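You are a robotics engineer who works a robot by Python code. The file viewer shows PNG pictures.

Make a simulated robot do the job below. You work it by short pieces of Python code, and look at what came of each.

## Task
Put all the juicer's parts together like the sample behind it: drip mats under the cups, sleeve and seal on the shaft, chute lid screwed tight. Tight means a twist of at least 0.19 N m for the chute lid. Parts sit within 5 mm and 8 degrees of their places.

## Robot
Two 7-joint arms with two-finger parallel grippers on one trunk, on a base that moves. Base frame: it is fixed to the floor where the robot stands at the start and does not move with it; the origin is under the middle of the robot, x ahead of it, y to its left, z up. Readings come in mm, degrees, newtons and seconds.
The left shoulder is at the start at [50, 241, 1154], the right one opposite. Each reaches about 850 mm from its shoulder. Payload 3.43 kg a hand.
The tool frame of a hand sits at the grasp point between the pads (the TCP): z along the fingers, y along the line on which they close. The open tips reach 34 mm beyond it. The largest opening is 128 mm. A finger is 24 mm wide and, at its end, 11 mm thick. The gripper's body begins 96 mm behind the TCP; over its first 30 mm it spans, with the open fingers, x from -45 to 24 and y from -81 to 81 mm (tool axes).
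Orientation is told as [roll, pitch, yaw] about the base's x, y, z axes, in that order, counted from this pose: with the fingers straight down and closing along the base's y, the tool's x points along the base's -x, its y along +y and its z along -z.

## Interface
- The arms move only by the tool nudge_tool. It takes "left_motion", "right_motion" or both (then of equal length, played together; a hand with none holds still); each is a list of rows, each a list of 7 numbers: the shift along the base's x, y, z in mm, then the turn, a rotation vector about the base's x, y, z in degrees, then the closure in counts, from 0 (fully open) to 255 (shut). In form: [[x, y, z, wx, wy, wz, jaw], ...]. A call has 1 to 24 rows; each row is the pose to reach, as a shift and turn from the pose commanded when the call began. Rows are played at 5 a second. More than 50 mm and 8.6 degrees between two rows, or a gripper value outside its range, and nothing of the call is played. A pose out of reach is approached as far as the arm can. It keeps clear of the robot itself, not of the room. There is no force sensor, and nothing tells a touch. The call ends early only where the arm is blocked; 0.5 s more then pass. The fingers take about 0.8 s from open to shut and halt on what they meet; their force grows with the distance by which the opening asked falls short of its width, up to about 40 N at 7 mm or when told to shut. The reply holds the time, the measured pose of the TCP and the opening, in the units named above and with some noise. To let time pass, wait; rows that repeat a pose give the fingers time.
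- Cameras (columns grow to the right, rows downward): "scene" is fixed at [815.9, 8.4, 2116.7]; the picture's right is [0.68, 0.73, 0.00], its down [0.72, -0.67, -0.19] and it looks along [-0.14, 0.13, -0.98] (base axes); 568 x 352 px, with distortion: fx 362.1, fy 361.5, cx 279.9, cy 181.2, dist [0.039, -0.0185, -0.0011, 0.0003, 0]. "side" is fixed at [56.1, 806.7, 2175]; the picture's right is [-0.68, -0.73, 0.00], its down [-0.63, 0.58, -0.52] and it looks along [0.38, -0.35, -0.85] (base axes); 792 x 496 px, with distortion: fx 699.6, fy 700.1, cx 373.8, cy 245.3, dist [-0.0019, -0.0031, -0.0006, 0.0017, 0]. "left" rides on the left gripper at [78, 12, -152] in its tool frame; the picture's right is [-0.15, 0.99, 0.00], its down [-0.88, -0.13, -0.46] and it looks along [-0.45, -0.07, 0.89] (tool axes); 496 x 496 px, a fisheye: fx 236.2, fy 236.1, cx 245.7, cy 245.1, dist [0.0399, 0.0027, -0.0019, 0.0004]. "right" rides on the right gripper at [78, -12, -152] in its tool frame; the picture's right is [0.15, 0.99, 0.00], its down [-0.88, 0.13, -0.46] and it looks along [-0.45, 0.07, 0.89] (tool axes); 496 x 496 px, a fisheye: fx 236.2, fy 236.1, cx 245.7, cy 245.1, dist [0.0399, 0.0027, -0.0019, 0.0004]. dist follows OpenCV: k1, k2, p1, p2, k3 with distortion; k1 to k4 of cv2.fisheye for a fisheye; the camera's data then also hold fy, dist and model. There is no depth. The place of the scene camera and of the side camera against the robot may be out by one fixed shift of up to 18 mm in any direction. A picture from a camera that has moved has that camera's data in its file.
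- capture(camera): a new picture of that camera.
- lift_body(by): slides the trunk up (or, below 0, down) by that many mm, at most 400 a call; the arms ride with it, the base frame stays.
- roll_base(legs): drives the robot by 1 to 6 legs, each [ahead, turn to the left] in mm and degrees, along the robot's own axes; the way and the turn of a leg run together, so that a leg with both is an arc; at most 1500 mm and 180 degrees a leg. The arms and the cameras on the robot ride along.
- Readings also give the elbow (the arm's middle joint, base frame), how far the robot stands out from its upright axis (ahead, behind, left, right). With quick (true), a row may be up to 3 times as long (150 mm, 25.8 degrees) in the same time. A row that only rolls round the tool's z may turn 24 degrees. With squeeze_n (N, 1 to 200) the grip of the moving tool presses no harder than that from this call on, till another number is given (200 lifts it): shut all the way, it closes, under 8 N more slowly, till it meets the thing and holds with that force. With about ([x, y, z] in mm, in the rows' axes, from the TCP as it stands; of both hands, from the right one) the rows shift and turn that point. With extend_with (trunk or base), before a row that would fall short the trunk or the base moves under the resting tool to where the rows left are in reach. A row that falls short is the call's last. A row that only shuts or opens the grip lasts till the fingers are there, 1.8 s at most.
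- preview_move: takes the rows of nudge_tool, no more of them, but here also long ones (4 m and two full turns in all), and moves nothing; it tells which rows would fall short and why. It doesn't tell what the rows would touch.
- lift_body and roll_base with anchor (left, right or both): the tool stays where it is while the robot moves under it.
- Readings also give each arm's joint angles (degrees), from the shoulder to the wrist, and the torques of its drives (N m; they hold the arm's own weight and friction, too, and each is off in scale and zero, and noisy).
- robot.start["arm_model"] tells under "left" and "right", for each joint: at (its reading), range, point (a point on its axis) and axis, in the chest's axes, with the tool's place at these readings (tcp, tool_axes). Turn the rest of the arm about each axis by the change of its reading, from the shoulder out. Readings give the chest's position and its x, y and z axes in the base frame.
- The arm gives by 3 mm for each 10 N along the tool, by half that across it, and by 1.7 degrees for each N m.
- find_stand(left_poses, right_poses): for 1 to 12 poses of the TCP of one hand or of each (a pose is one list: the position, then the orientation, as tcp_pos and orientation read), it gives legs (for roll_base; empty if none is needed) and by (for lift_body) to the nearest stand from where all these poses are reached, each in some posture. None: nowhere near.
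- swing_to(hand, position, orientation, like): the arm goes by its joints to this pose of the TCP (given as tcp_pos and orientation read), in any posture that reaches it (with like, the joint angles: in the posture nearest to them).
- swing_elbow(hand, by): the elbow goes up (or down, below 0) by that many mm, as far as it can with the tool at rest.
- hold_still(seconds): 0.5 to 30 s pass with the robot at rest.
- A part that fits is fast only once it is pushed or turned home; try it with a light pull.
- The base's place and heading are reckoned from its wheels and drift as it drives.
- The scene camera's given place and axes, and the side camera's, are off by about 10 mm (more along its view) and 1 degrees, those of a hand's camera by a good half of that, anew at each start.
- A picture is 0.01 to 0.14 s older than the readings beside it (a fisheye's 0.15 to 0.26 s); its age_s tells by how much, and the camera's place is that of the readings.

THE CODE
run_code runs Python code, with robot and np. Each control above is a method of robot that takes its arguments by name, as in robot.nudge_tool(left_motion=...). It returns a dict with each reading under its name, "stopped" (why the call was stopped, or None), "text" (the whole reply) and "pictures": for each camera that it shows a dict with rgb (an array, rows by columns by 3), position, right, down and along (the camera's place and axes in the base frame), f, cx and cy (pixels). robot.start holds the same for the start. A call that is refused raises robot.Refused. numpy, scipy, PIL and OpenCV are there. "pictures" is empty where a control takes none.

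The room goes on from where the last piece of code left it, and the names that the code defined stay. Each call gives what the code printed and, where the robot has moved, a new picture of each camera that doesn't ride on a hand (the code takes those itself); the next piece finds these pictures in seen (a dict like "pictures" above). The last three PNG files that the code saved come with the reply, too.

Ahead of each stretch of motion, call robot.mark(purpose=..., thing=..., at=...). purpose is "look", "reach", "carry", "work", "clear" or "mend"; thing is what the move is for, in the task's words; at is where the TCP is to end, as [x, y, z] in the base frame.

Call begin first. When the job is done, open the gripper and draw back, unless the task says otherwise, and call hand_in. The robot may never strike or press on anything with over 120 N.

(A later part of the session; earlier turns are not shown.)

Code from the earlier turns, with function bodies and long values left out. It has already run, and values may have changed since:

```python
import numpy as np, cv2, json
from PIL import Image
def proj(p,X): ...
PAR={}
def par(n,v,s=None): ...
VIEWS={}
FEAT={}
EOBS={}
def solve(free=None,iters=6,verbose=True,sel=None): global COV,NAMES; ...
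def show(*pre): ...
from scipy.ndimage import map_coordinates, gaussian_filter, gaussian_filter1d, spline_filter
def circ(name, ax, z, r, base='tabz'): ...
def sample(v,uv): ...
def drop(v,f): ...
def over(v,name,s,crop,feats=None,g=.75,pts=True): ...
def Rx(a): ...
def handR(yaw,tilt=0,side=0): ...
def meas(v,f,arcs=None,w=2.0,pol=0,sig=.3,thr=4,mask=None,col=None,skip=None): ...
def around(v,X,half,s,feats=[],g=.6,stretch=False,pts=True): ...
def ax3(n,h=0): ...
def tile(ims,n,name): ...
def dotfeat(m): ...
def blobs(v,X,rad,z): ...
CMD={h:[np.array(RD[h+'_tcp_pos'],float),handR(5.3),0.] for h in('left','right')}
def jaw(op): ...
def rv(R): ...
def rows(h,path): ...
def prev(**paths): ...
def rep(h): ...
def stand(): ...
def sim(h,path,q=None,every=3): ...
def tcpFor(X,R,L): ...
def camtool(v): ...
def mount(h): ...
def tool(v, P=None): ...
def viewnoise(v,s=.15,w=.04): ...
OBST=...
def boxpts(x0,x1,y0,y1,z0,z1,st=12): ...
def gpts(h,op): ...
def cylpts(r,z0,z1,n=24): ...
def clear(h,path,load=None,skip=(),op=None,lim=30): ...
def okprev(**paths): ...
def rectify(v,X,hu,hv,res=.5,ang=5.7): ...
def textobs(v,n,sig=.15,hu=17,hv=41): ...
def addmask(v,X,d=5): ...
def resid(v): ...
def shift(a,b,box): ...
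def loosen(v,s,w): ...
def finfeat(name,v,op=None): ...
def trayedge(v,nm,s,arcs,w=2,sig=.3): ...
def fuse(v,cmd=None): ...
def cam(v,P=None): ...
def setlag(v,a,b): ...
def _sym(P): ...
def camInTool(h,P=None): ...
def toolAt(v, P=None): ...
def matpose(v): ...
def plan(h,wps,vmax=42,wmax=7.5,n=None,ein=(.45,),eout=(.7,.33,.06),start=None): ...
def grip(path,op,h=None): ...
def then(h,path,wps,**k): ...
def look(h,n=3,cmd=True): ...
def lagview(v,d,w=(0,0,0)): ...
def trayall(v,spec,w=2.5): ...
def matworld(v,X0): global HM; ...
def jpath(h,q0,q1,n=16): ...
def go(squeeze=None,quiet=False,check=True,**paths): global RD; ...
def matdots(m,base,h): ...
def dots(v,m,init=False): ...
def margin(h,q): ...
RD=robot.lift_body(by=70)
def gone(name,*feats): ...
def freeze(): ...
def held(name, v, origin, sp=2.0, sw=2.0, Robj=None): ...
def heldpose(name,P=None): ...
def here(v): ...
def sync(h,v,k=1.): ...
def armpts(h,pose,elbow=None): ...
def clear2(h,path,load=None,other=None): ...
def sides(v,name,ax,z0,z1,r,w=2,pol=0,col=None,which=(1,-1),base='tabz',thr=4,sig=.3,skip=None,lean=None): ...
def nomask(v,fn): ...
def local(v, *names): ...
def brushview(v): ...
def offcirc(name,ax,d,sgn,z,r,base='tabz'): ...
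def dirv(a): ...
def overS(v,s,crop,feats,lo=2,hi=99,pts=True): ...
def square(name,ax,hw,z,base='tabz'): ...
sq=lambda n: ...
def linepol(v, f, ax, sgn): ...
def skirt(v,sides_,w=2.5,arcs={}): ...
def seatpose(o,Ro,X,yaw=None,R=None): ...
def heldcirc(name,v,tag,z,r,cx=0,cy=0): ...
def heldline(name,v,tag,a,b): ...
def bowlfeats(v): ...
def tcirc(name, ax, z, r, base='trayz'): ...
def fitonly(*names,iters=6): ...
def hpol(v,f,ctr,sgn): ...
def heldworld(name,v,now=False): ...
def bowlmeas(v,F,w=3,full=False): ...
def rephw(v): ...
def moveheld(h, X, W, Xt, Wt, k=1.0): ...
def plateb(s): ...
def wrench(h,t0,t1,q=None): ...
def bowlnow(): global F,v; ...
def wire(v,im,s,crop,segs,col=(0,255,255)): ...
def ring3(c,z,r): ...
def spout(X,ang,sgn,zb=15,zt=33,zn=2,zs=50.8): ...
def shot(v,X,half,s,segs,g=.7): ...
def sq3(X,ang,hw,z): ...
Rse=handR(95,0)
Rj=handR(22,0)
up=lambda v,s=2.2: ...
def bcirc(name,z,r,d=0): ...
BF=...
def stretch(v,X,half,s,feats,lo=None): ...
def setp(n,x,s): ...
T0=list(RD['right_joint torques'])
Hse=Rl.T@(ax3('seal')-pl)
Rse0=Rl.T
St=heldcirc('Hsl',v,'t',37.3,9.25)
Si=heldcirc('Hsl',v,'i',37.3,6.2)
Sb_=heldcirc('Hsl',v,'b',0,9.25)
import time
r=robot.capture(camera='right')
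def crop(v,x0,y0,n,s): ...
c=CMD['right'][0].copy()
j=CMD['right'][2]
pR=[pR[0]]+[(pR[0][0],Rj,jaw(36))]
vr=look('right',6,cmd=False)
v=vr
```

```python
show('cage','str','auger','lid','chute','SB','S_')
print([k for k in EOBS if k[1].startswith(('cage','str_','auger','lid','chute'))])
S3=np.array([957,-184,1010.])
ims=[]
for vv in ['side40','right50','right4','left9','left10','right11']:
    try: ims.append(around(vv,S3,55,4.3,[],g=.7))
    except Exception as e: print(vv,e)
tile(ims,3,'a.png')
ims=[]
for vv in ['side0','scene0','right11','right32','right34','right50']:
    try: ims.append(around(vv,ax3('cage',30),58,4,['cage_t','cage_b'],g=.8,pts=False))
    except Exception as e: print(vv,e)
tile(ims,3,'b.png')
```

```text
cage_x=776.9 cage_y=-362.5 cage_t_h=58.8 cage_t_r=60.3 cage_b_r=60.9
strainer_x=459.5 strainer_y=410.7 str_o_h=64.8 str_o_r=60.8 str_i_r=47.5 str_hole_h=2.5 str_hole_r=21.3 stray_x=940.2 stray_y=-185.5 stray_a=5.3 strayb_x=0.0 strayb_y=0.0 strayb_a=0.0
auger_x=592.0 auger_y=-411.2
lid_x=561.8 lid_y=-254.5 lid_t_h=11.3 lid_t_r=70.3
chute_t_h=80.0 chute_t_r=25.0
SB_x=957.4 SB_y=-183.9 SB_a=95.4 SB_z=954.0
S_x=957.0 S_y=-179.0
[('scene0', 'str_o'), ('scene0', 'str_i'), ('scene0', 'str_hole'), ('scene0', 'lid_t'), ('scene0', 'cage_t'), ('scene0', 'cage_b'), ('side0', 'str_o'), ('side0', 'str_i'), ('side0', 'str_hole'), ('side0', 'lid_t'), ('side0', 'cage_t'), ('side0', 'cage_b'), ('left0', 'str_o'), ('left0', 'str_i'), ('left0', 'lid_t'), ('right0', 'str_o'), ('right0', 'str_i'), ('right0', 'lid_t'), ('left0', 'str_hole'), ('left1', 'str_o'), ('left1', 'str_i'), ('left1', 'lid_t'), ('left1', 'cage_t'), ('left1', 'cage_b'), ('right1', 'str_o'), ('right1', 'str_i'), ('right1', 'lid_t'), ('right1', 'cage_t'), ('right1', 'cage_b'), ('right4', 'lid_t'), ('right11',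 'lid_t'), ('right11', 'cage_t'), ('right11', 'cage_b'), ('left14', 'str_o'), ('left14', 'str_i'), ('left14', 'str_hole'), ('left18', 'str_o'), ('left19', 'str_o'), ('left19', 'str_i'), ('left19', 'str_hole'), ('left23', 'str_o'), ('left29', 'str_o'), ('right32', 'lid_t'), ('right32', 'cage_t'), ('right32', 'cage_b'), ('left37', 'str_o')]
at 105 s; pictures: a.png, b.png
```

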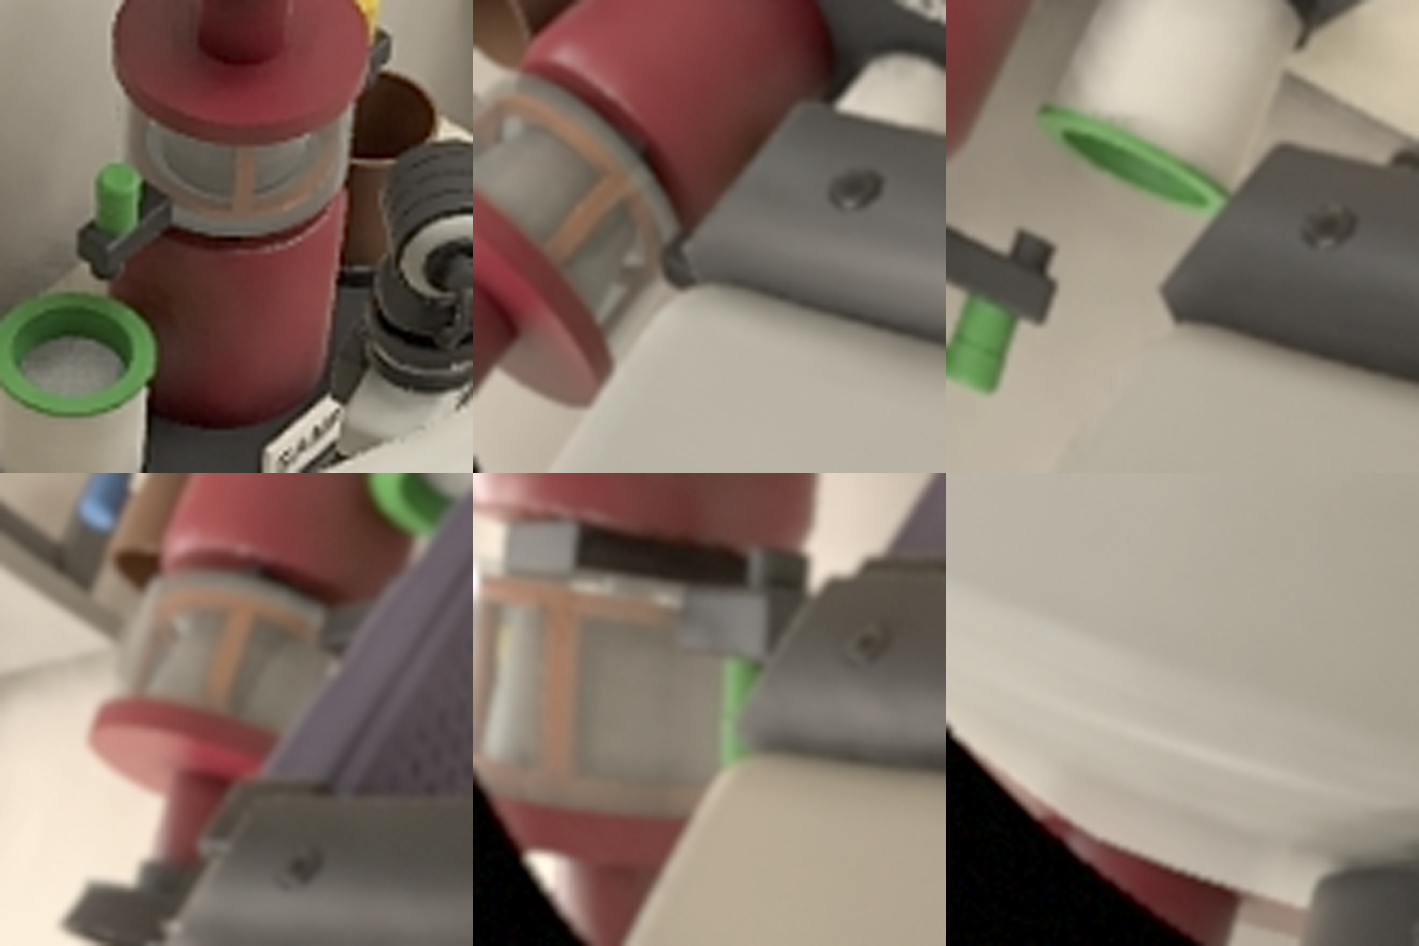

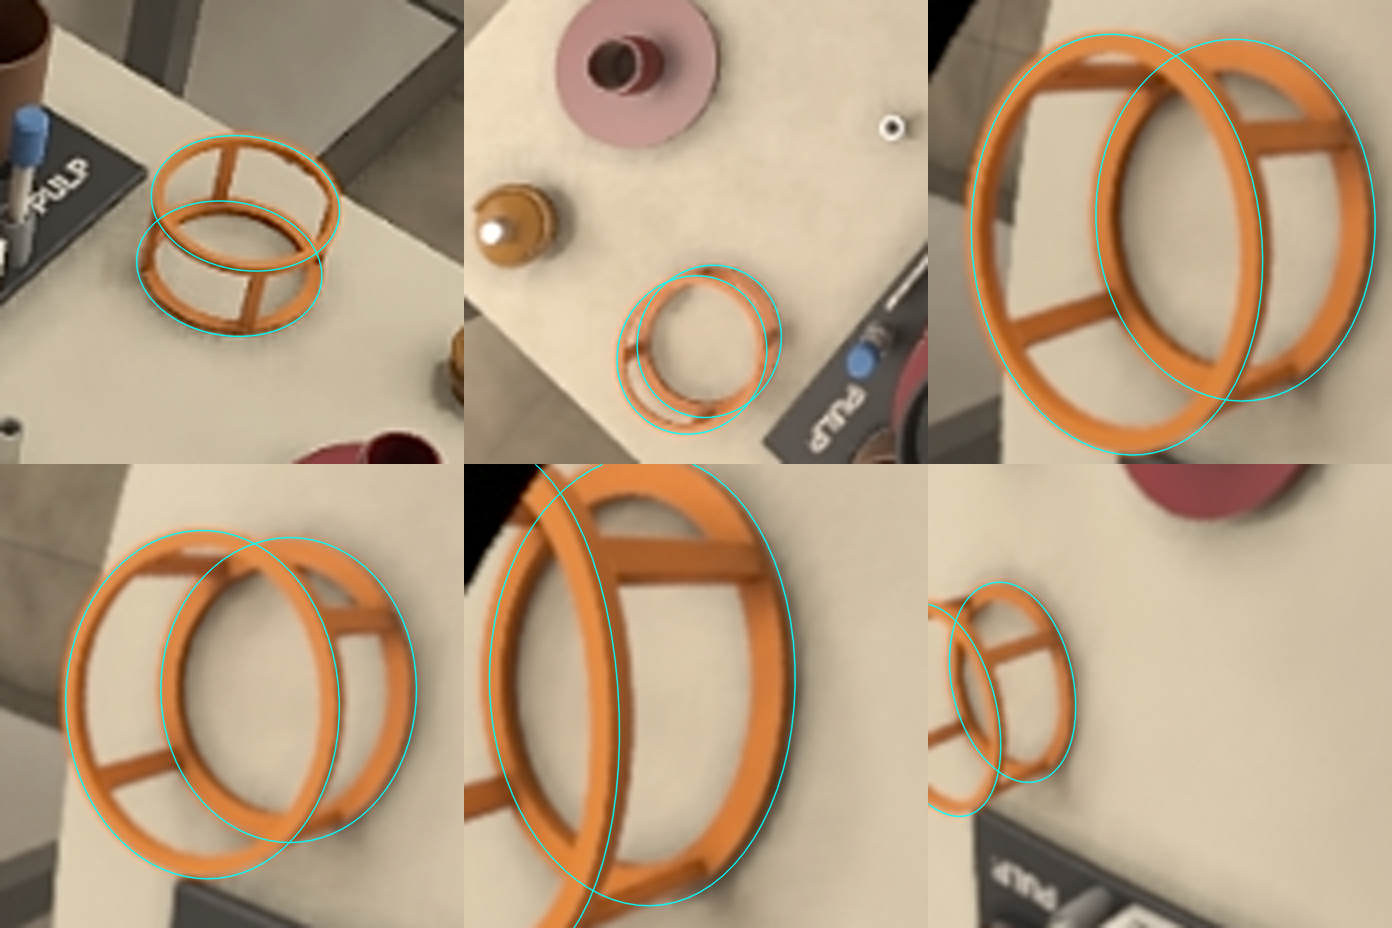

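```python
for k in list(EOBS):
    if k[1].startswith('cage'): drop(*k)
setp('cage_t_h',59,5); setp('cage_t_r',60.5,3); par('cage_ti_r',55,3); par('cage_tb_h',54,5); par('cage_bi_r',48,4); par('cage_bt_h',4,3); par('cage_a',40,30)
circ('cage_t','cage','cage_t_h','cage_t_r'); circ('cage_ti','cage','cage_t_h','cage_ti_r'); circ('cage_tb','cage','cage_tb_h','cage_t_r'); circ('cage_tib','cage','cage_tb_h','cage_ti_r')
circ('cage_b','cage','zero','cage_t_r'); circ('cage_bt','cage','cage_bt_h','cage_t_r'); circ('cage_bi','cage','cage_bt_h','cage_bi_r'); circ('cage_bib','cage','zero','cage_bi_r')
VS=['right11','right32','right34']
oc=(-.35,.1,.8)
def cagemeas(vv,w):
    n=tuple(-np.array(oc))
    meas(vv,'cage_t',[(100,260)],w,col=oc); meas(vv,'cage_tb',[(-35,35)],w,col=oc); meas(vv,'cage_ti',[(-35,35)],w,col=n); meas(vv,'cage_tib',[(150,215)],w,col=n)
    meas(vv,'cage_b',[(-75,75)],w,col=oc); meas(vv,'cage_bt',[(150,210)],w,col=oc); meas(vv,'cage_bi',[(-30,30)],w,col=n); meas(vv,'cage_bib',[(130,230)],w,col=n)
for w in(2.5,1.5,1.2):
    for vv in VS: cagemeas(vv,w)
    fitonly('cage')
show('cage')
def bar(name,ax,k,zb,r=57.8,z0=4,z1=54):
    def fn(P,t):
        t=np.atleast_1d(t); a=np.radians(P[name+'_a']+90*k); z=P['tabz']+(P[zb] if isinstance(zb,str) else zb)
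        return np.c_[np.full(len(t),P[ax+'_x']+r*np.cos(a)),np.full(len(t),P[ax+'_y']+r*np.sin(a)),z+z0+(z1-z0)*t]
    FEAT[f'{name}.bar{k}']=fn; return f'{name}.bar{k}'
def baraz(vv,ax,z,r=57.8,rng=(0,360)):
    a=np.arange(rng[0],rng[1],.5); out=0
    for zz in z:
        X=np.c_[PAR[ax+'_x']+r*np.cos(np.radians(a)),PAR[ax+'_y']+r*np.sin(np.radians(a)),np.full(len(a),zz)]
        c=sample(vv,proj(cam(vv),X)[None])[0]; out=out+(c[:,0]-c[:,2])/(c.sum(1)+30)
    out=gaussian_filter1d(out,4); pk=[i for i in range(1,len(a)-1) if out[i]>out[i-1] and out[i]>=out[i+1]]; pk.sort(key=lambda i:-out[i])
    return [(a[i],round(out[i]/len(z),2)) for i in pk[:5]]
for vv in VS+['side0']: print(vv,baraz(vv,'cage',802+np.arange(10,50,3)))
for vv in ['side40','right50','left9','left10']: print('sample',vv,baraz(vv,'SB',np.arange(982,1012,3),rng=(60,220)))
tile([around(vv,ax3('cage',30),62,3.8,None,g=.8) for vv in VS],3,'b.png')
```

```text
cage_x=775.6(0.1) cage_y=-361.4(0.1) cage_t_h=62.2(0.2) cage_t_r=59.3(0.1) cage_b_r=60.9 cage_ti_r=54.0(0.1) cage_tb_h=55.5(0.1) cage_bi_r=49.4(0.1) cage_bt_h=5.3(0.2) cage_a=40.0
right11 [(np.float64(63.5), np.float64(0.45)), (np.float64(230.5), np.float64(0.45)), (np.float64(319.5), np.float64(0.44)), (np.float64(174.5), np.float64(0.41)), (np.float64(141.5), np.float64(0.41))]
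right32 [(np.float64(63.5), np.float64(0.44)), (np.float64(319.5), np.float64(0.43)), (np.float64(231.5), np.float64(0.42)), (np.float64(174.5), np.float64(0.39)), (np.float64(141.0), np.float64(0.39))]
right34 [(np.float64(60.5), np.float64(0.48)), (np.float64(24.0), np.float64(0.43)), (np.float64(140.0), np.float64(0.42)), (np.float64(164.0), np.float64(0.4)), (np.float64(317.5), np.float64(0.4))]
side0 [(np.float64(57.0), np.float64(0.46)), (np.float64(189.5), np.float64(0.44)), (np.float64(319.5), np.float64(0.43)), (np.float64(234.0), np.float64(0.42)), (np.float64(141.0), np.float64(0.4))]
sample side40 [(np.float64(139.5), np.float64(0.18)), (np.float64(195.0), np.float64(0.13)), (np.float64(113.0), np.float64(0.08)), (np.float64(121.5), np.float64(0.07)), (np.float64(99.0), np.float64(0.07))]
sample right50 [(np.float64(140.5), np.float64(0.23)), (np.float64(88.0), np.float64(0.11)), (np.float64(157.0), np.float64(0.09)), (np.float64(118.0), np.float64(0.08))]
sample left9 [(np.float64(140.5), np.float64(0.22)), (np.float64(189.0), np.float64(0.13)), (np.float64(112.0), np.float64(0.09)), (np.float64(63.0), np.float64(0.02))]
sample left10 [(np.float64(140.0), np.float64(0.2)), (np.float64(173.0), np.float64(0.12)), (np.float64(107.0), np.float64(0.08)), (np.float64(90.0), np.float64(0.07)), (np.float64(75.0), np.float64(0.06))]
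at 105 s; pictures: b.png
```

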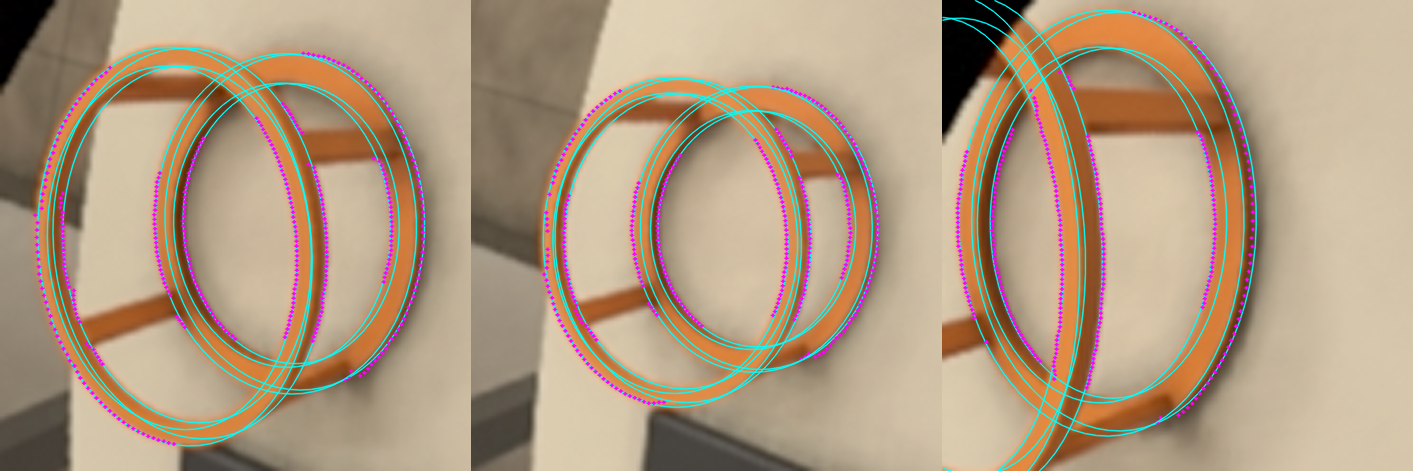

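```python
gone('seal'); OBST['shaft']=('J',162,202,9.5)
setp('cage_t_r',60.5,1.5)
Rc=handR(5.5); Pc=ax3('cage',62+34+16)
c=CMD['right'][0]
pR=plan('right',[(np.r_[c[:2],1075],Rj,jaw(44)),((590,40,1108),handR(19),jaw(52)),((720,-230,1030),handR(9),jaw(68)),(Pc+[0,0,25],Rc,jaw(70)),(Pc,Rc,jaw(70))])
Rl=Rse; Pl=tcpFor([548.4,109.2,1011.5],Rl,Hse); c=CMD['left'][0]
pL=plan('left',[(c+[-2,-6,55],Rl),((590,440,1040),Rl),((555,175,1108),Rl),(Pl+[0,0,45],Rl),(Pl,Rl)])
n=max(len(pL),len(pR)); print(len(pL),len(pR))
ld=np.array([[18*np.cos(a),18*np.sin(a),35] for a in np.linspace(0,6.28,12)])
clear('left',pL,ld,op=36); clear('right',pR); clear2('left',pL,ld,other=pR)
sim('left',pL,every=5); sim('right',pR,every=5)
```

```text
19 19
clear 19 rows {'load/bowl': (-33.2, 18.7), 'finger/bowl': (-32.2, 18.7), 'load/table': (5.9, 0.0), 'finger/table': (6.9, 0.0), 'load/shaft': (11.4, 18.7), 'finger/shaft': (12.1, 18.7)}
clear 19 rows {'finger/bowl': (-46.2, 0.7), 'finger/shaft': (7.8, 0.0), 'finger/cage': (16.0, 18.7), 'finger/plate': (22.1, 0.0)}
hands apart (296, 1)
0 [619. 589. 855.] [  85   67 -110   69  -83   66  -90] 0.0 elbow [ 346.  545. 1210.]
5 [ 597.  484. 1014.] [101  75 -99  99 -87  91 -67] 0.0 elbow [ 306.  557. 1244.]
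10 [ 570.  301. 1090.] [ 119   59 -105  118  -73   92  -33] 0.0 elbow [ 369.  524. 1309.]
15 [ 548.  109. 1090.] [ 118   27 -101  116  -66   82   -5] 0.0 elbow [ 478.  399. 1362.]
18 [ 548.  109. 1047.] [ 112   27 -102  118  -74   80   -2] 0.0 elbow [ 492.  400. 1332.]
0 [ 549.  108. 1032.] [ 108    1 -100   98  -73   78 -103] 0.0 elbow [ 575. -186. 1323.]
5 [ 621.  -19. 1102.] [ 117   24 -101  103  -66   85 -116] 0.0 elbow [ 552. -312. 1356.]
10 [ 704. -193. 1046.] [ 108   49 -104   99  -79   88 -136] 0.0 elbow [ 512. -425. 1291.]
15 [ 773. -356.  956.] [  89   56  -96   74  -89   84 -163] 0.0 elbow [ 491. -455. 1225.]
18 [ 776. -361.  914.] [  84   55  -95   72  -90   79 -164] 0.0 elbow [ 494. -451. 1206.]
at 105 s; pictures: none, as the robot has not moved
```

```python
Rc=handR(-4); c=CMD['right'][0]
pR=plan('right',[(np.r_[c[:2],1075],Rj,jaw(44)),((590,40,1108),handR(17),jaw(52)),((720,-230,1030),handR(3),jaw(68)),(Pc+[0,0,25],Rc,jaw(70)),(Pc,Rc,jaw(70))])
robot.mark(purpose='carry',thing='seal',at=[float(x) for x in Pl])
go(left=pL,right=pR)
vl=look('left',6); vr=look('right',4)
Image.fromarray(up(vl)).save('l.png'); Image.fromarray(up(vr)).save('r.png')
```

```text
left t 108.7 pos [ 549.   110.3 1047.7] err [0.8 1.2 1.2] [-0.2 -0.   0. ] open 34.8 q [113.9, 26.7, -103.6, 118.4, -72.1, 78.1, -3.0] elbow [486.3, 397.8, 1338.6] tq [11.36, 0.37, 5.56, -2.4, 0.07, 0.01, -0.11] chest [210.1, 8.5, 1226.4]
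right t 108.7 pos [ 774.9 -361.1  913.3] err [-0.7  0.3 -0.4] [-0.2 -0.1 -0. ] open 69.0 q [94.3, 54.0, -112.3, 72.2, -81.8, 73.0, -154.2] elbow [499.0, -446.0, 1237.8] tq [14.26, 0.15, 5.7, -0.45, -0.19, 0.09, 0.05] chest [210.1, 8.5, 1226.4]
left58 tool-cmd [0.53 0.21 0.99] [-0.08 -0.02  0.  ]
right59 tool-cmd [-0.95  0.38 -0.05] [-0.15 -0.03 -0.01]
at 109 s; pictures: scene, side, l.png, r.png
```

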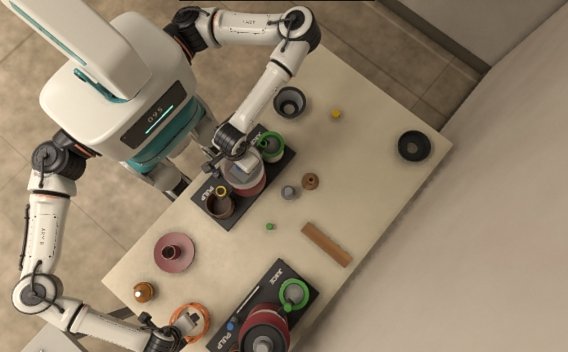

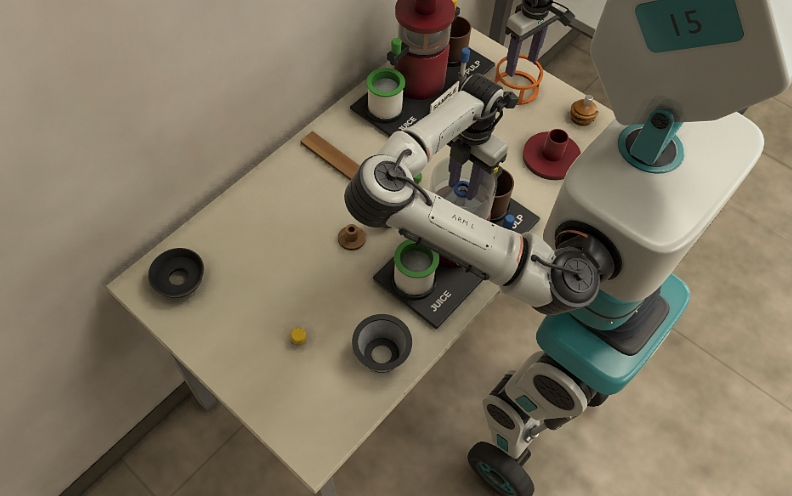

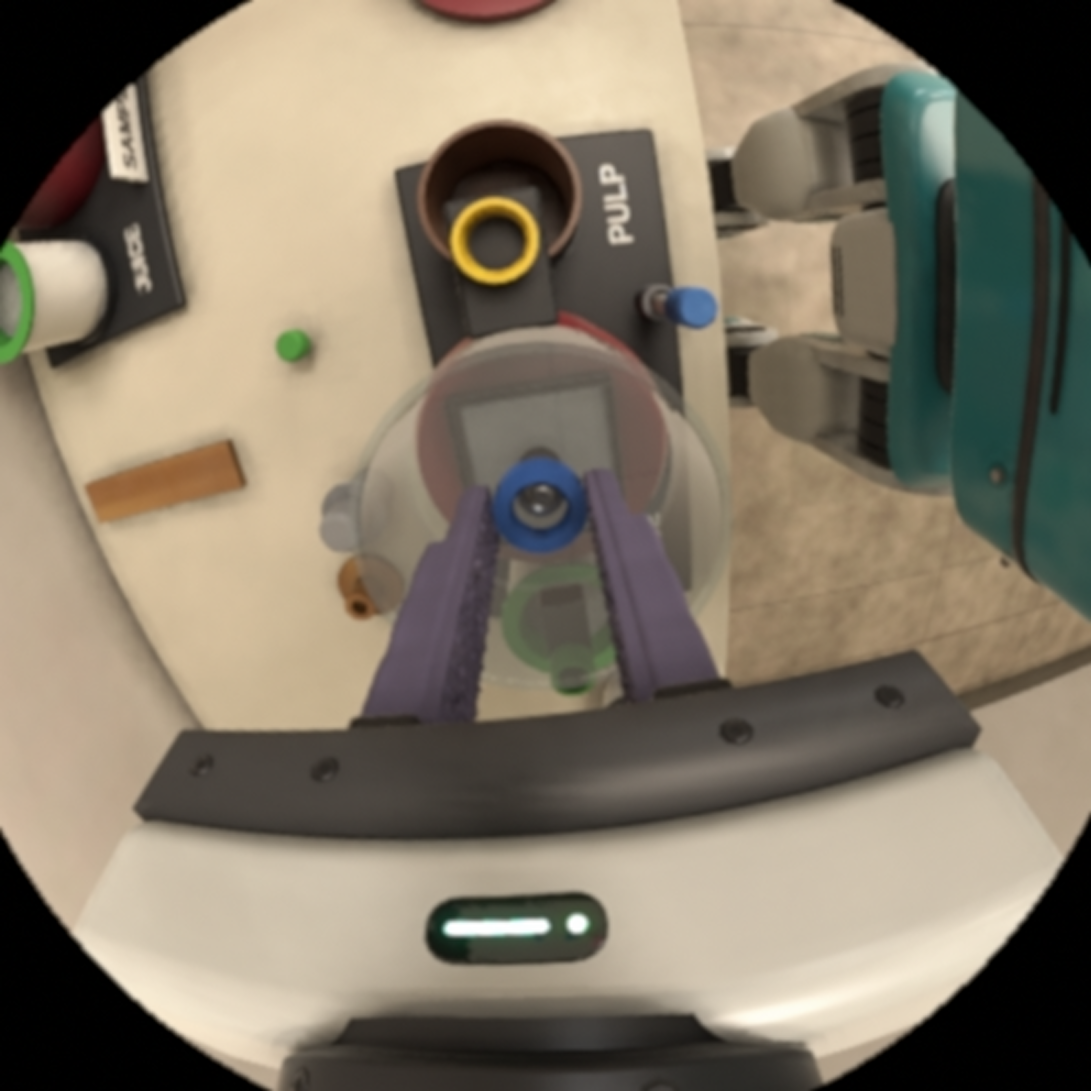

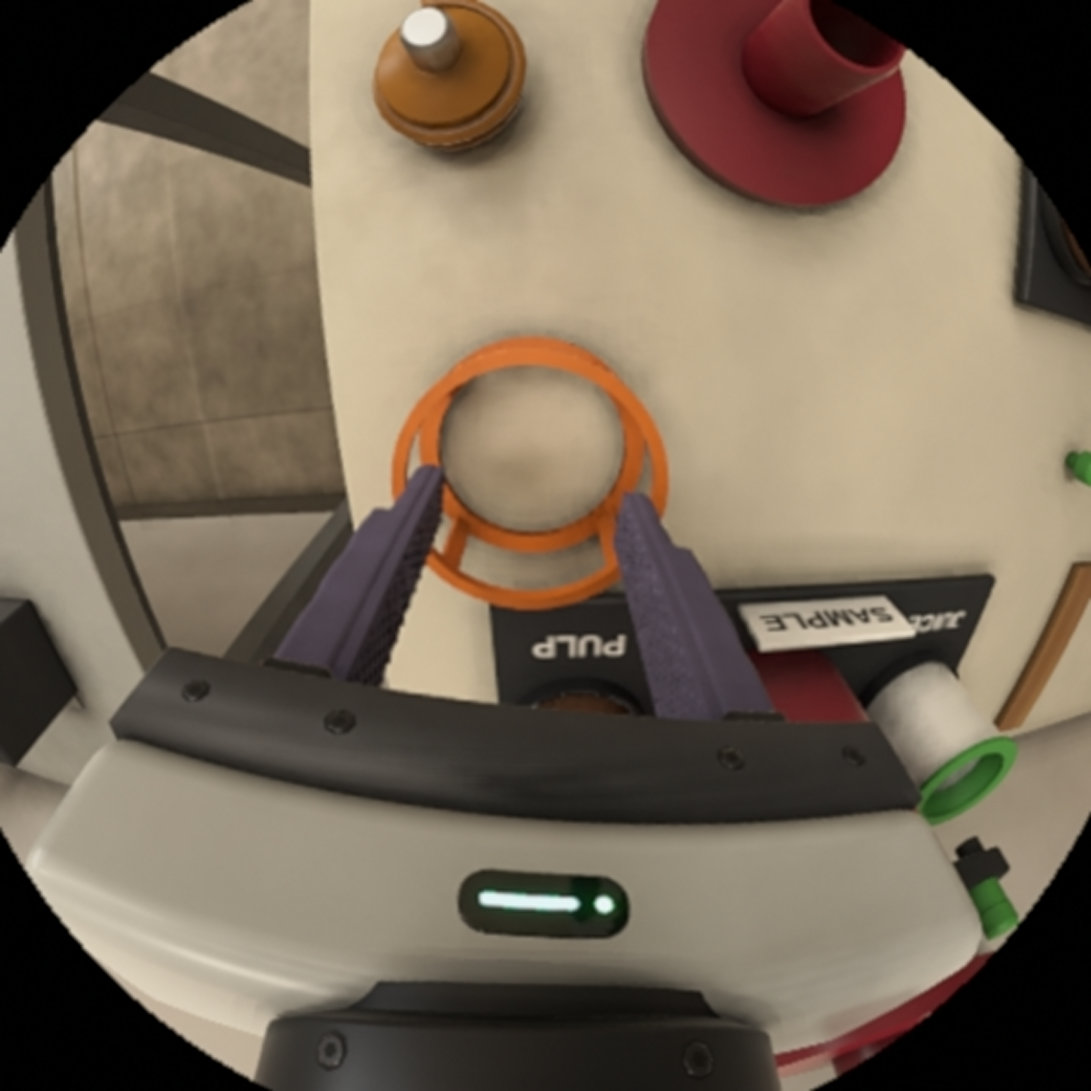

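```python
v=vl; textobs(v,'tP'); trayall(v,{'r':[(.7,.95)],'n':[(.05,.25)],'f':[(.78,.95)]}); local(v); resid(v)
def bmeas(vv,w,green=True):
    meas(vv,'B.yo',[(90,270)],w,col=(-.5,-.3,.6),thr=3); meas(vv,'B.yi',[(-80,80)],w,col=(.6,.5,-.3))
    if green: meas(vv,'B.go',[(100,260)],w,col=(.6,-.3,.5),thr=3); meas(vv,'B.gi',[(0,360)],w,col=(0.2,.8,.1))
par('SL_x',548.3,1.5); par('SL_y',109.2,1.5); par('SL_t_h',201.5,2); circ('SL_t','SL','SL_t_h','slv_t_r'); circ('SL_i','SL','SL_t_h','slv_i_r')
setp('ysp_d',100.5,1.5); setp('gsp_d',100.5,1.5)
for w in(3,2,1.5):
    for vv in('right50','right52','right57'): bmeas(vv,w)
    bmeas(vl,w,False)
    meas('right57','SL_t',[(-60,60)],1.5,pol=-1); meas('right57','SL_i',None,1.5,pol=1)
    solve(free=lambda n:n.startswith(('B_','SL_','ysp_d','gsp_d')),sel=lambda a,f:f.startswith(('B.','SL_')),verbose=False)
show('B_','SL_','ysp_d','gsp_d')
held('Hse',v,Hse,1,2,Rse0)
Fs=[heldcirc('Hse',v,*a) for a in(('t',6,18.1),('ti',6,10.3),('b',0,18.1),('bi',0,10.3))]
def sealmeas(v,Fs,w):
    def fn():
        meas(v,Fs[0],[(125,235)],w,col=(.8,.4,-.4)); meas(v,Fs[2],[(-55,-25),(25,55)],w,col=(.8,.4,-.4)); meas(v,Fs[1],[(-70,70)],w,col=(-.8,-.4,.4)); meas(v,Fs[3],[(110,250)],w,col=(-.8,-.4,.2))
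    nomask(v,fn)
for w in(2,1.5): sealmeas(v,Fs,w); fitonly('Hse')
show('Hse'); print(heldworld('Hse',v,True)[0])
Image.fromarray(np.hstack([stretch(v,[548.3,109.2,1005],30,12,ff) for ff in([],['SL_t','SL_i','B.hole']+Fs)])).save('b.png')
over(v,'a.png',4,(125,60,365,330),BF,g=.8)
v=vr; textobs(v,'tS'); 
for w in(3,2,1.5):
    meas(v,'cage_t',[(-100,100),(140,220)],w,col=oc); meas(v,'cage_ti',[(-95,-75),(75,95)],w,col=tuple(-np.array(oc))); meas(v,'cage_tib',[(150,210)],w,col=tuple(-np.array(oc)))
    meas(v,'cage_bt',[(150,210),(70,95),(-95,-70)],w,col=oc); meas(v,'cage_bib',[(70,290)],w,col=tuple(-np.array(oc)))
    fitonly('cage')
show('cage'); Image.fromarray(around(v,ax3('cage',40),75,6,None,g=.8)).save('c.png')
```

```text
tP [ 0.02 -0.01]; tray.r@left58 23 -0.03 0.05; tray.n@left58 37 -0.02 0.09; tray.f@left58 31 0.0 0.04; 
B_x=548.8(0.1) B_y=109.7(0.7) B_h=147.4(0.2) B_a=5.7(0.0)
SL_x=548.8(0.5) SL_y=108.8(0.3) SL_t_h=201.3(1.2)
ysp_d=100.8(0.7)
gsp_d=101.0(0.7)
Hse_hx=0.1(0.3) Hse_wx=-1.0(0.9) Hse_hy=-0.2(0.1) Hse_wy=0.8(0.7) Hse_hz=34.3(0.6) Hse_wz=0.0(2.0)
[ 548.71954461  108.7652047  1013.29656438]
cage_x=775.7(0.1) cage_y=-362.3(0.1) cage_t_h=60.3(0.1) cage_t_r=59.9(0.1) cage_b_r=60.9 cage_ti_r=53.3(0.1) cage_tb_h=55.2(0.1) cage_bi_r=49.0(0.1) cage_bt_h=3.6(0.2) cage_a=40.0
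at 109 s; pictures: b.png, a.png, c.png
```

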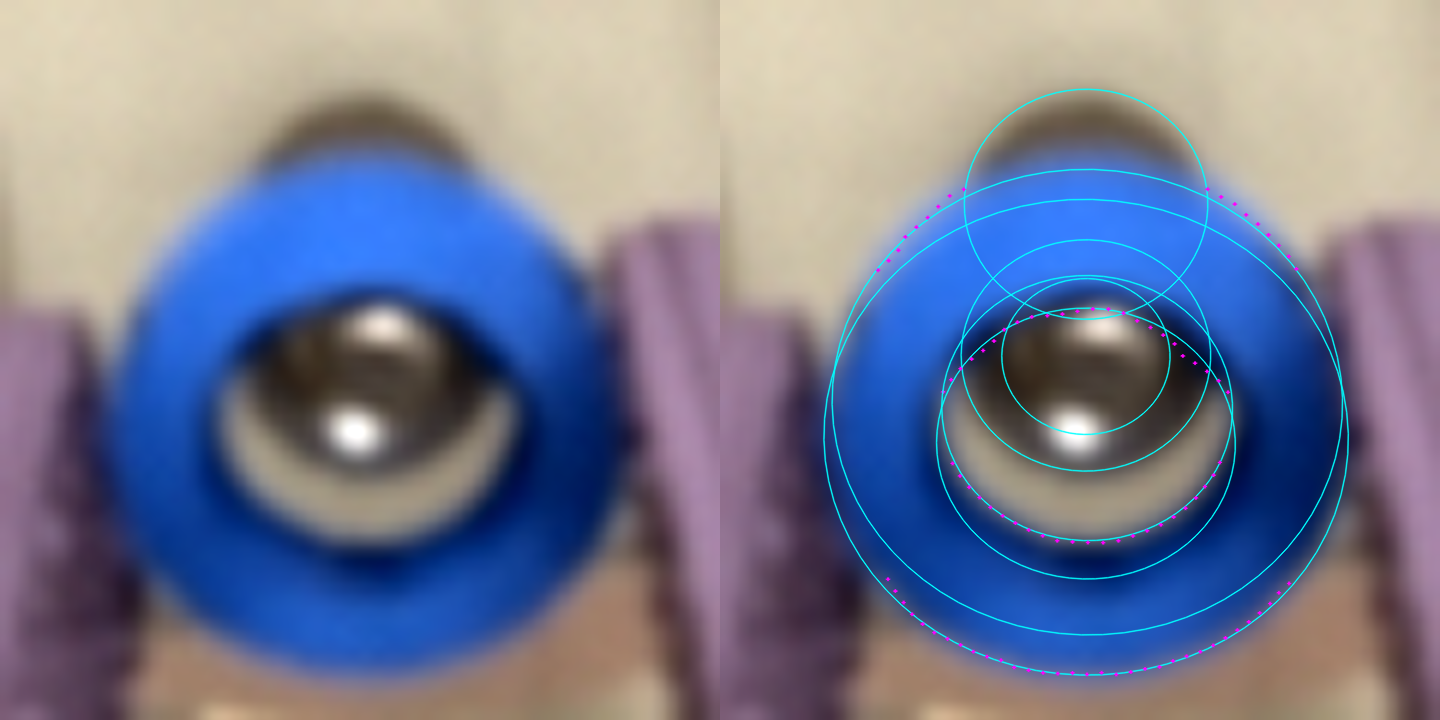

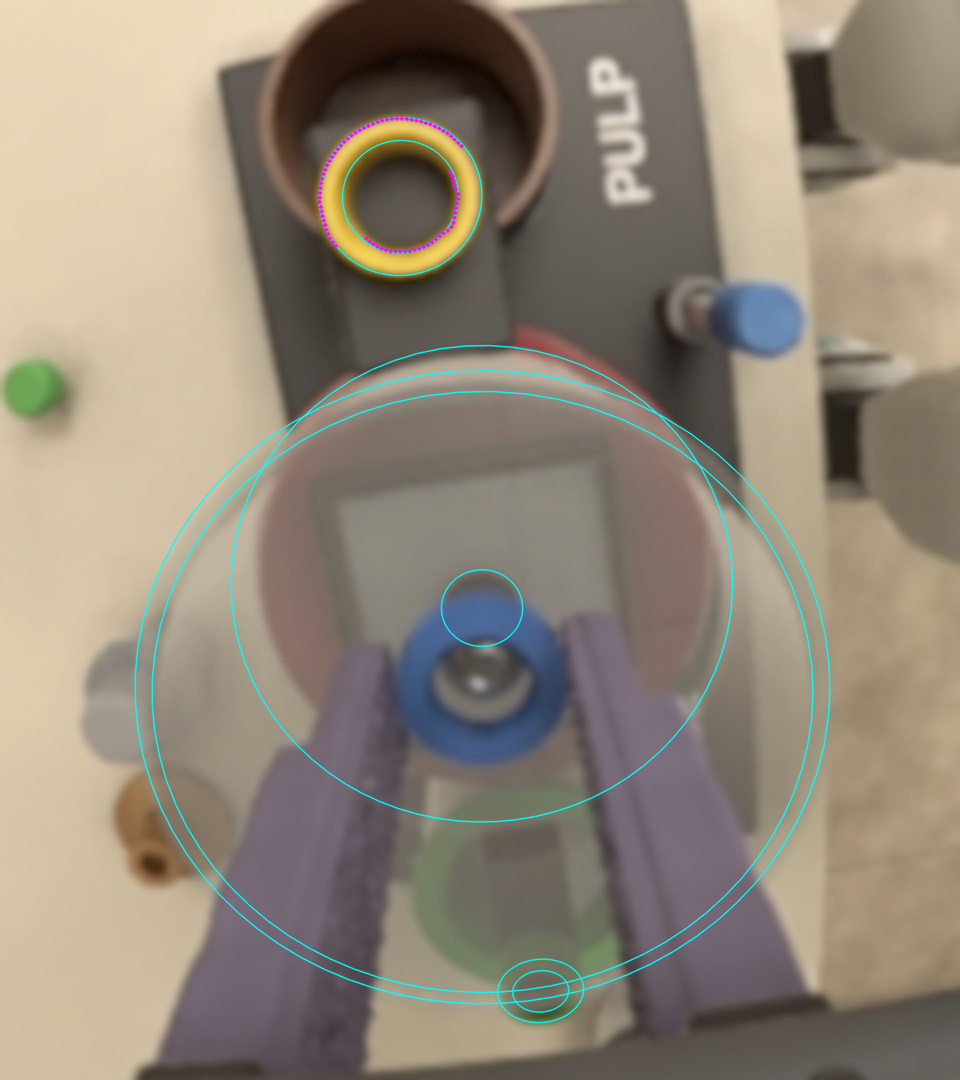

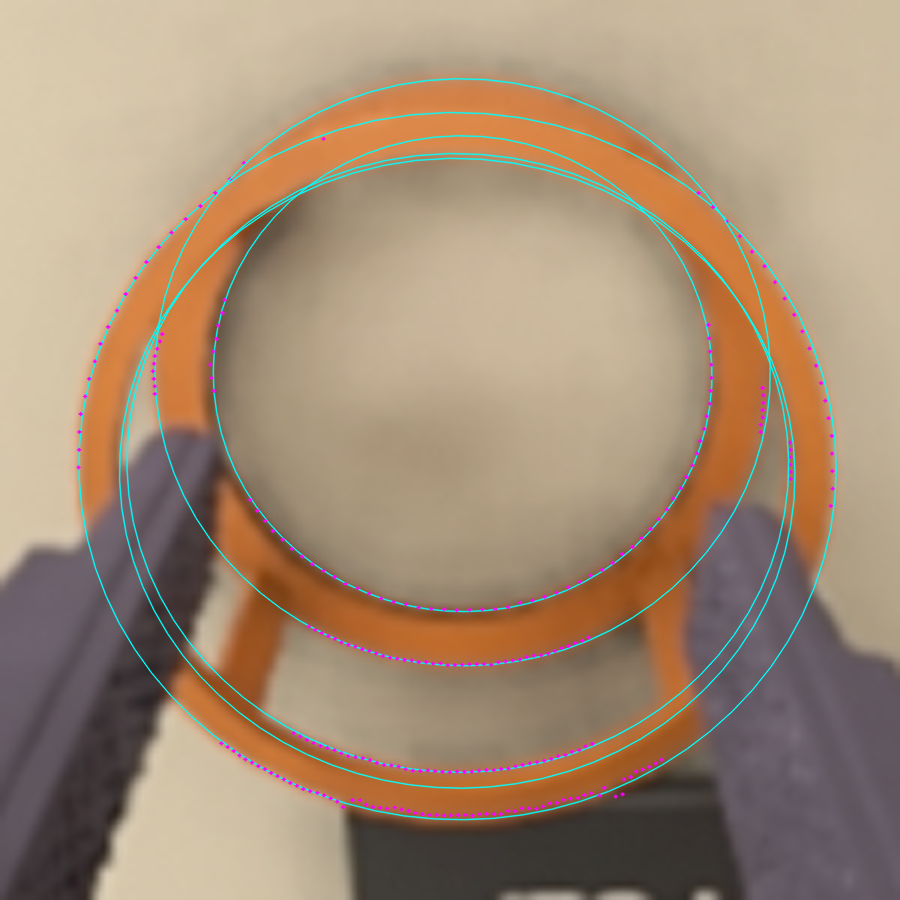

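```python
local(vr); pr,_=here(vr); off=pr-CMD['right'][0]; print(off)
Pg=ax3('cage',60.3+34-16)-off*np.array([.7,.7,0])
pR=plan('right',[(Pg,Rc,jaw(73))],eout=(.6,.25,.05))
c=CMD['left'][0]; j=CMD['left'][2]
pL=[(c+[0,0,z],Rl,j) for z in(-4,-8.5,-13,-16)]
T0=list(RD['left_joint torques'])
robot.mark(purpose='carry',thing='seal',at=[float(x) for x in pL[-1][0]])
go(left=pL,right=pR)
print(wrench('left',T0,RD['left_joint torques']))
vl=look('left',6); v=vl; textobs(v,'tP'); trayall(v,{'r':[(.7,.95)],'n':[(.05,.25)],'f':[(.78,.95)]}); local(v)
Fs=[heldcirc('Hse',v,*a) for a in(('t',6,18.1),('ti',6,10.3),('b',0,18.1),('bi',0,10.3))]
print(heldworld('Hse',v,True)[0])
Image.fromarray(np.hstack([stretch(v,[548.3,109.2,1000],30,12,ff) for ff in([],['SL_t','SL_i','B.hole']+Fs)])).save('b.png')
```

```text
[-1.0729352   0.78690861  0.45219887]
left t 110.4 pos [ 547.5  110.1 1031. ] err [-0.7  1.   0.5] [-0.2 -0.   0. ] open 34.8 q [112.3, 26.5, -105.0, 119.1, -74.5, 76.6, -2.1] elbow [489.7, 401.1, 1329.6] tq [11.63, 0.58, 5.56, -2.04, 0.03, 0.04, -0.07] chest [210.2, 8.4, 1226.4]
right t 110.4 pos [ 776.6 -362.8  880.2] err [0.1 0.1 0.2] [-0.2 -0.1 -0. ] open 72.8 q [90.0, 52.6, -112.3, 69.4, -82.0, 69.2, -155.3] elbow [506.9, -437.8, 1221.5] tq [14.28, 0.77, 5.3, -0.38, -0.1, 0.06, 0.05] chest [210.2, 8.4, 1226.4]
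[ 1.03 -0.62 -0.28  0.09  0.27 -0.04]
left60 tool-cmd [-0.98  0.24  0.13] [-0.09 -0.01 -0.01]
[547.21593059 108.93588599 996.62847046]
at 110 s; pictures: scene, side, b.png
```

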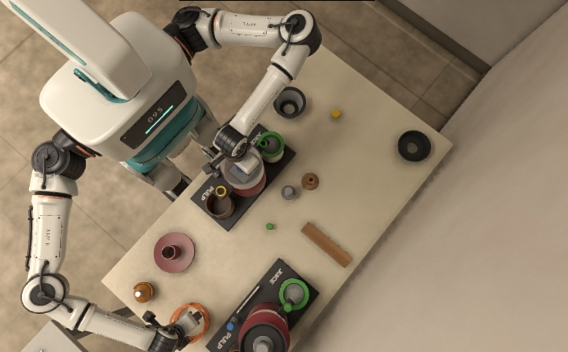

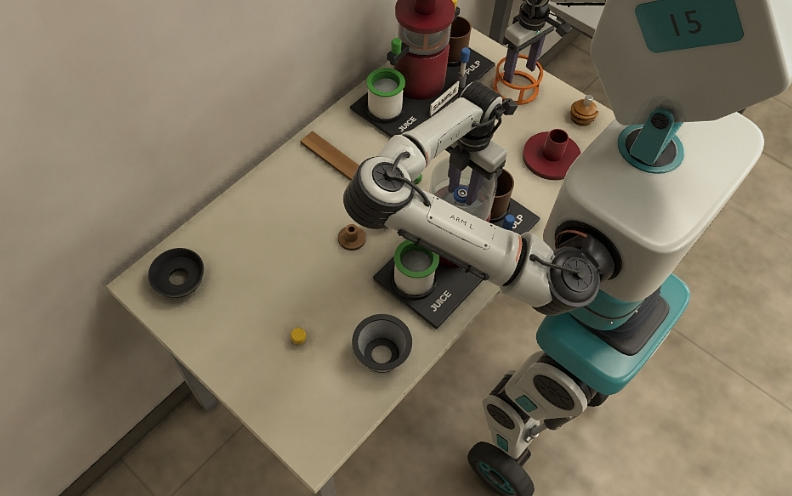

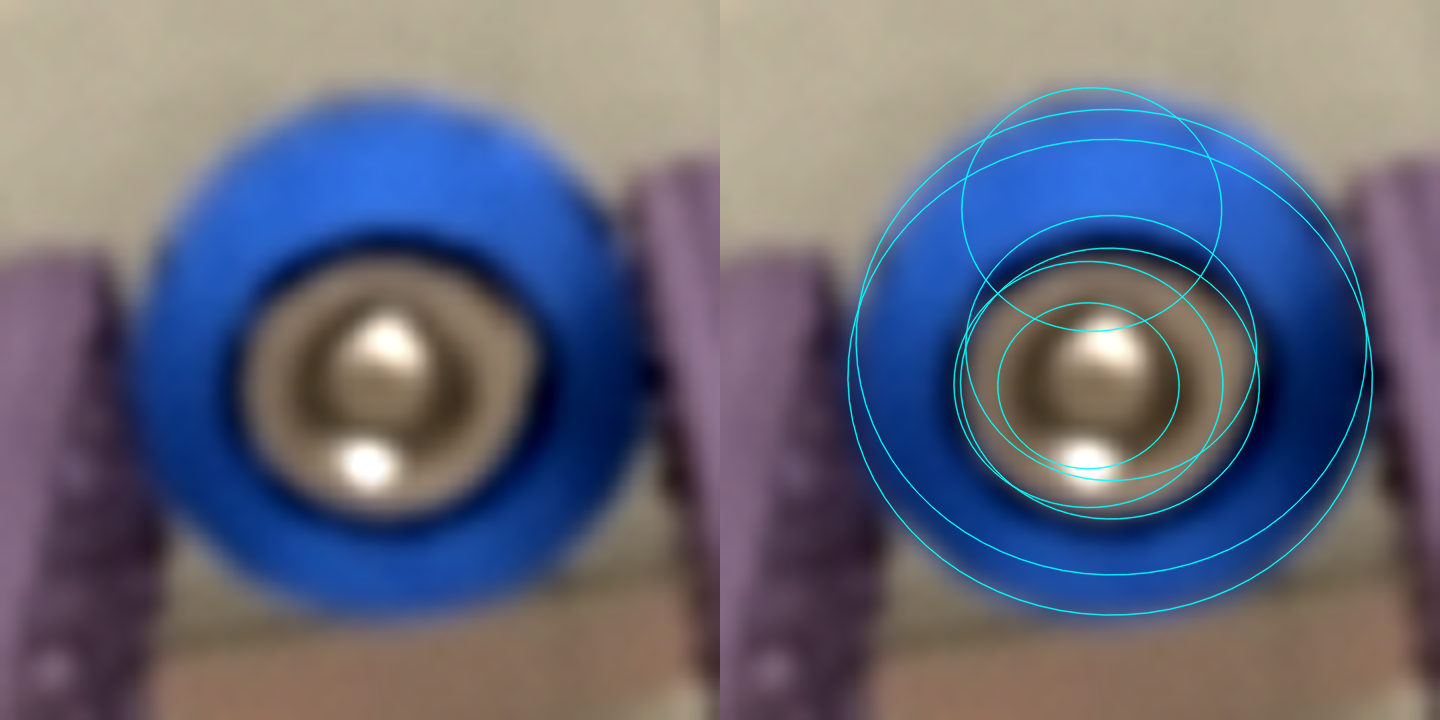

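```python
c=CMD['left'][0].copy(); c[0]+=.7
pL=plan('left',[(np.r_[c[:2],999.8],Rl)],vmax=12,ein=(.7,),eout=(.7,.4,.1))
pR=[(CMD['right'][0],Rc,jaw(88))]*len(pL)
robot.mark(purpose='work',thing='seal',at=[float(x) for x in pL[-1][0]])
go(left=pL,right=pR)
print(wrench('left',T0,RD['left_joint torques']))
vl=look('left',6,cmd=False); v=vl; textobs(v,'tP'); trayall(v,{'r':[(.7,.95)],'n':[(.05,.25)],'f':[(.78,.95)]}); local(v)
Fs=[heldcirc('Hse',v,*a) for a in(('t',6,18.1),('ti',6,10.3),('b',0,18.1),('bi',0,10.3))]
print(heldworld('Hse',v,True)[0])
Image.fromarray(np.hstack([stretch(v,[548.3,109.2,985],32,11,ff) for ff in([],['SL_t','SL_i']+Fs)])).save('b.png')
vr=look('right',4); Image.fromarray(around(vr,ax3('cage',40),90,5,['cage_t','cage_ti','cage_bib'],g=.8)).save('c.png')
```

```text
left t 111.6 pos [ 548.1  110.5 1006.4] err [-0.8  1.4  6.6] [-0.1 -0.1 -0.1] open 34.7 q [109.6, 25.9, -107.1, 119.4, -78.4, 74.4, -1.2] elbow [495.5, 393.1, 1321.4] tq [7.08, -0.88, 1.97, -1.25, -0.16, -0.49, -0.01] chest [209.8, 8.3, 1227.2]
right t 111.6 pos [ 775.  -362.9  879.8] err [-1.5 -0.  -0.2] [-0.2 -0.1 -0. ] open 84.7 q [89.9, 52.6, -112.3, 69.4, -82.0, 69.2, -155.4] elbow [506.9, -437.8, 1221.5] tq [14.27, -0.52, 5.54, -0.85, -0.03, 0.21, 0.0] chest [209.8, 8.3, 1227.2]
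[ 5.700e-01  1.910e+00  1.551e+01  1.000e-02  4.200e-01 -1.000e-01]
left61 tool-cmd [-0.72  0.28  6.9 ] [-0.08 -0.11 -0.08]
[548.49566371 108.85706969 972.57126974]
right62 tool-cmd [-1.11  0.09 -0.14] [-0.12 -0.07 -0.01]
at 112 s; pictures: scene, side, b.png, c.png
```

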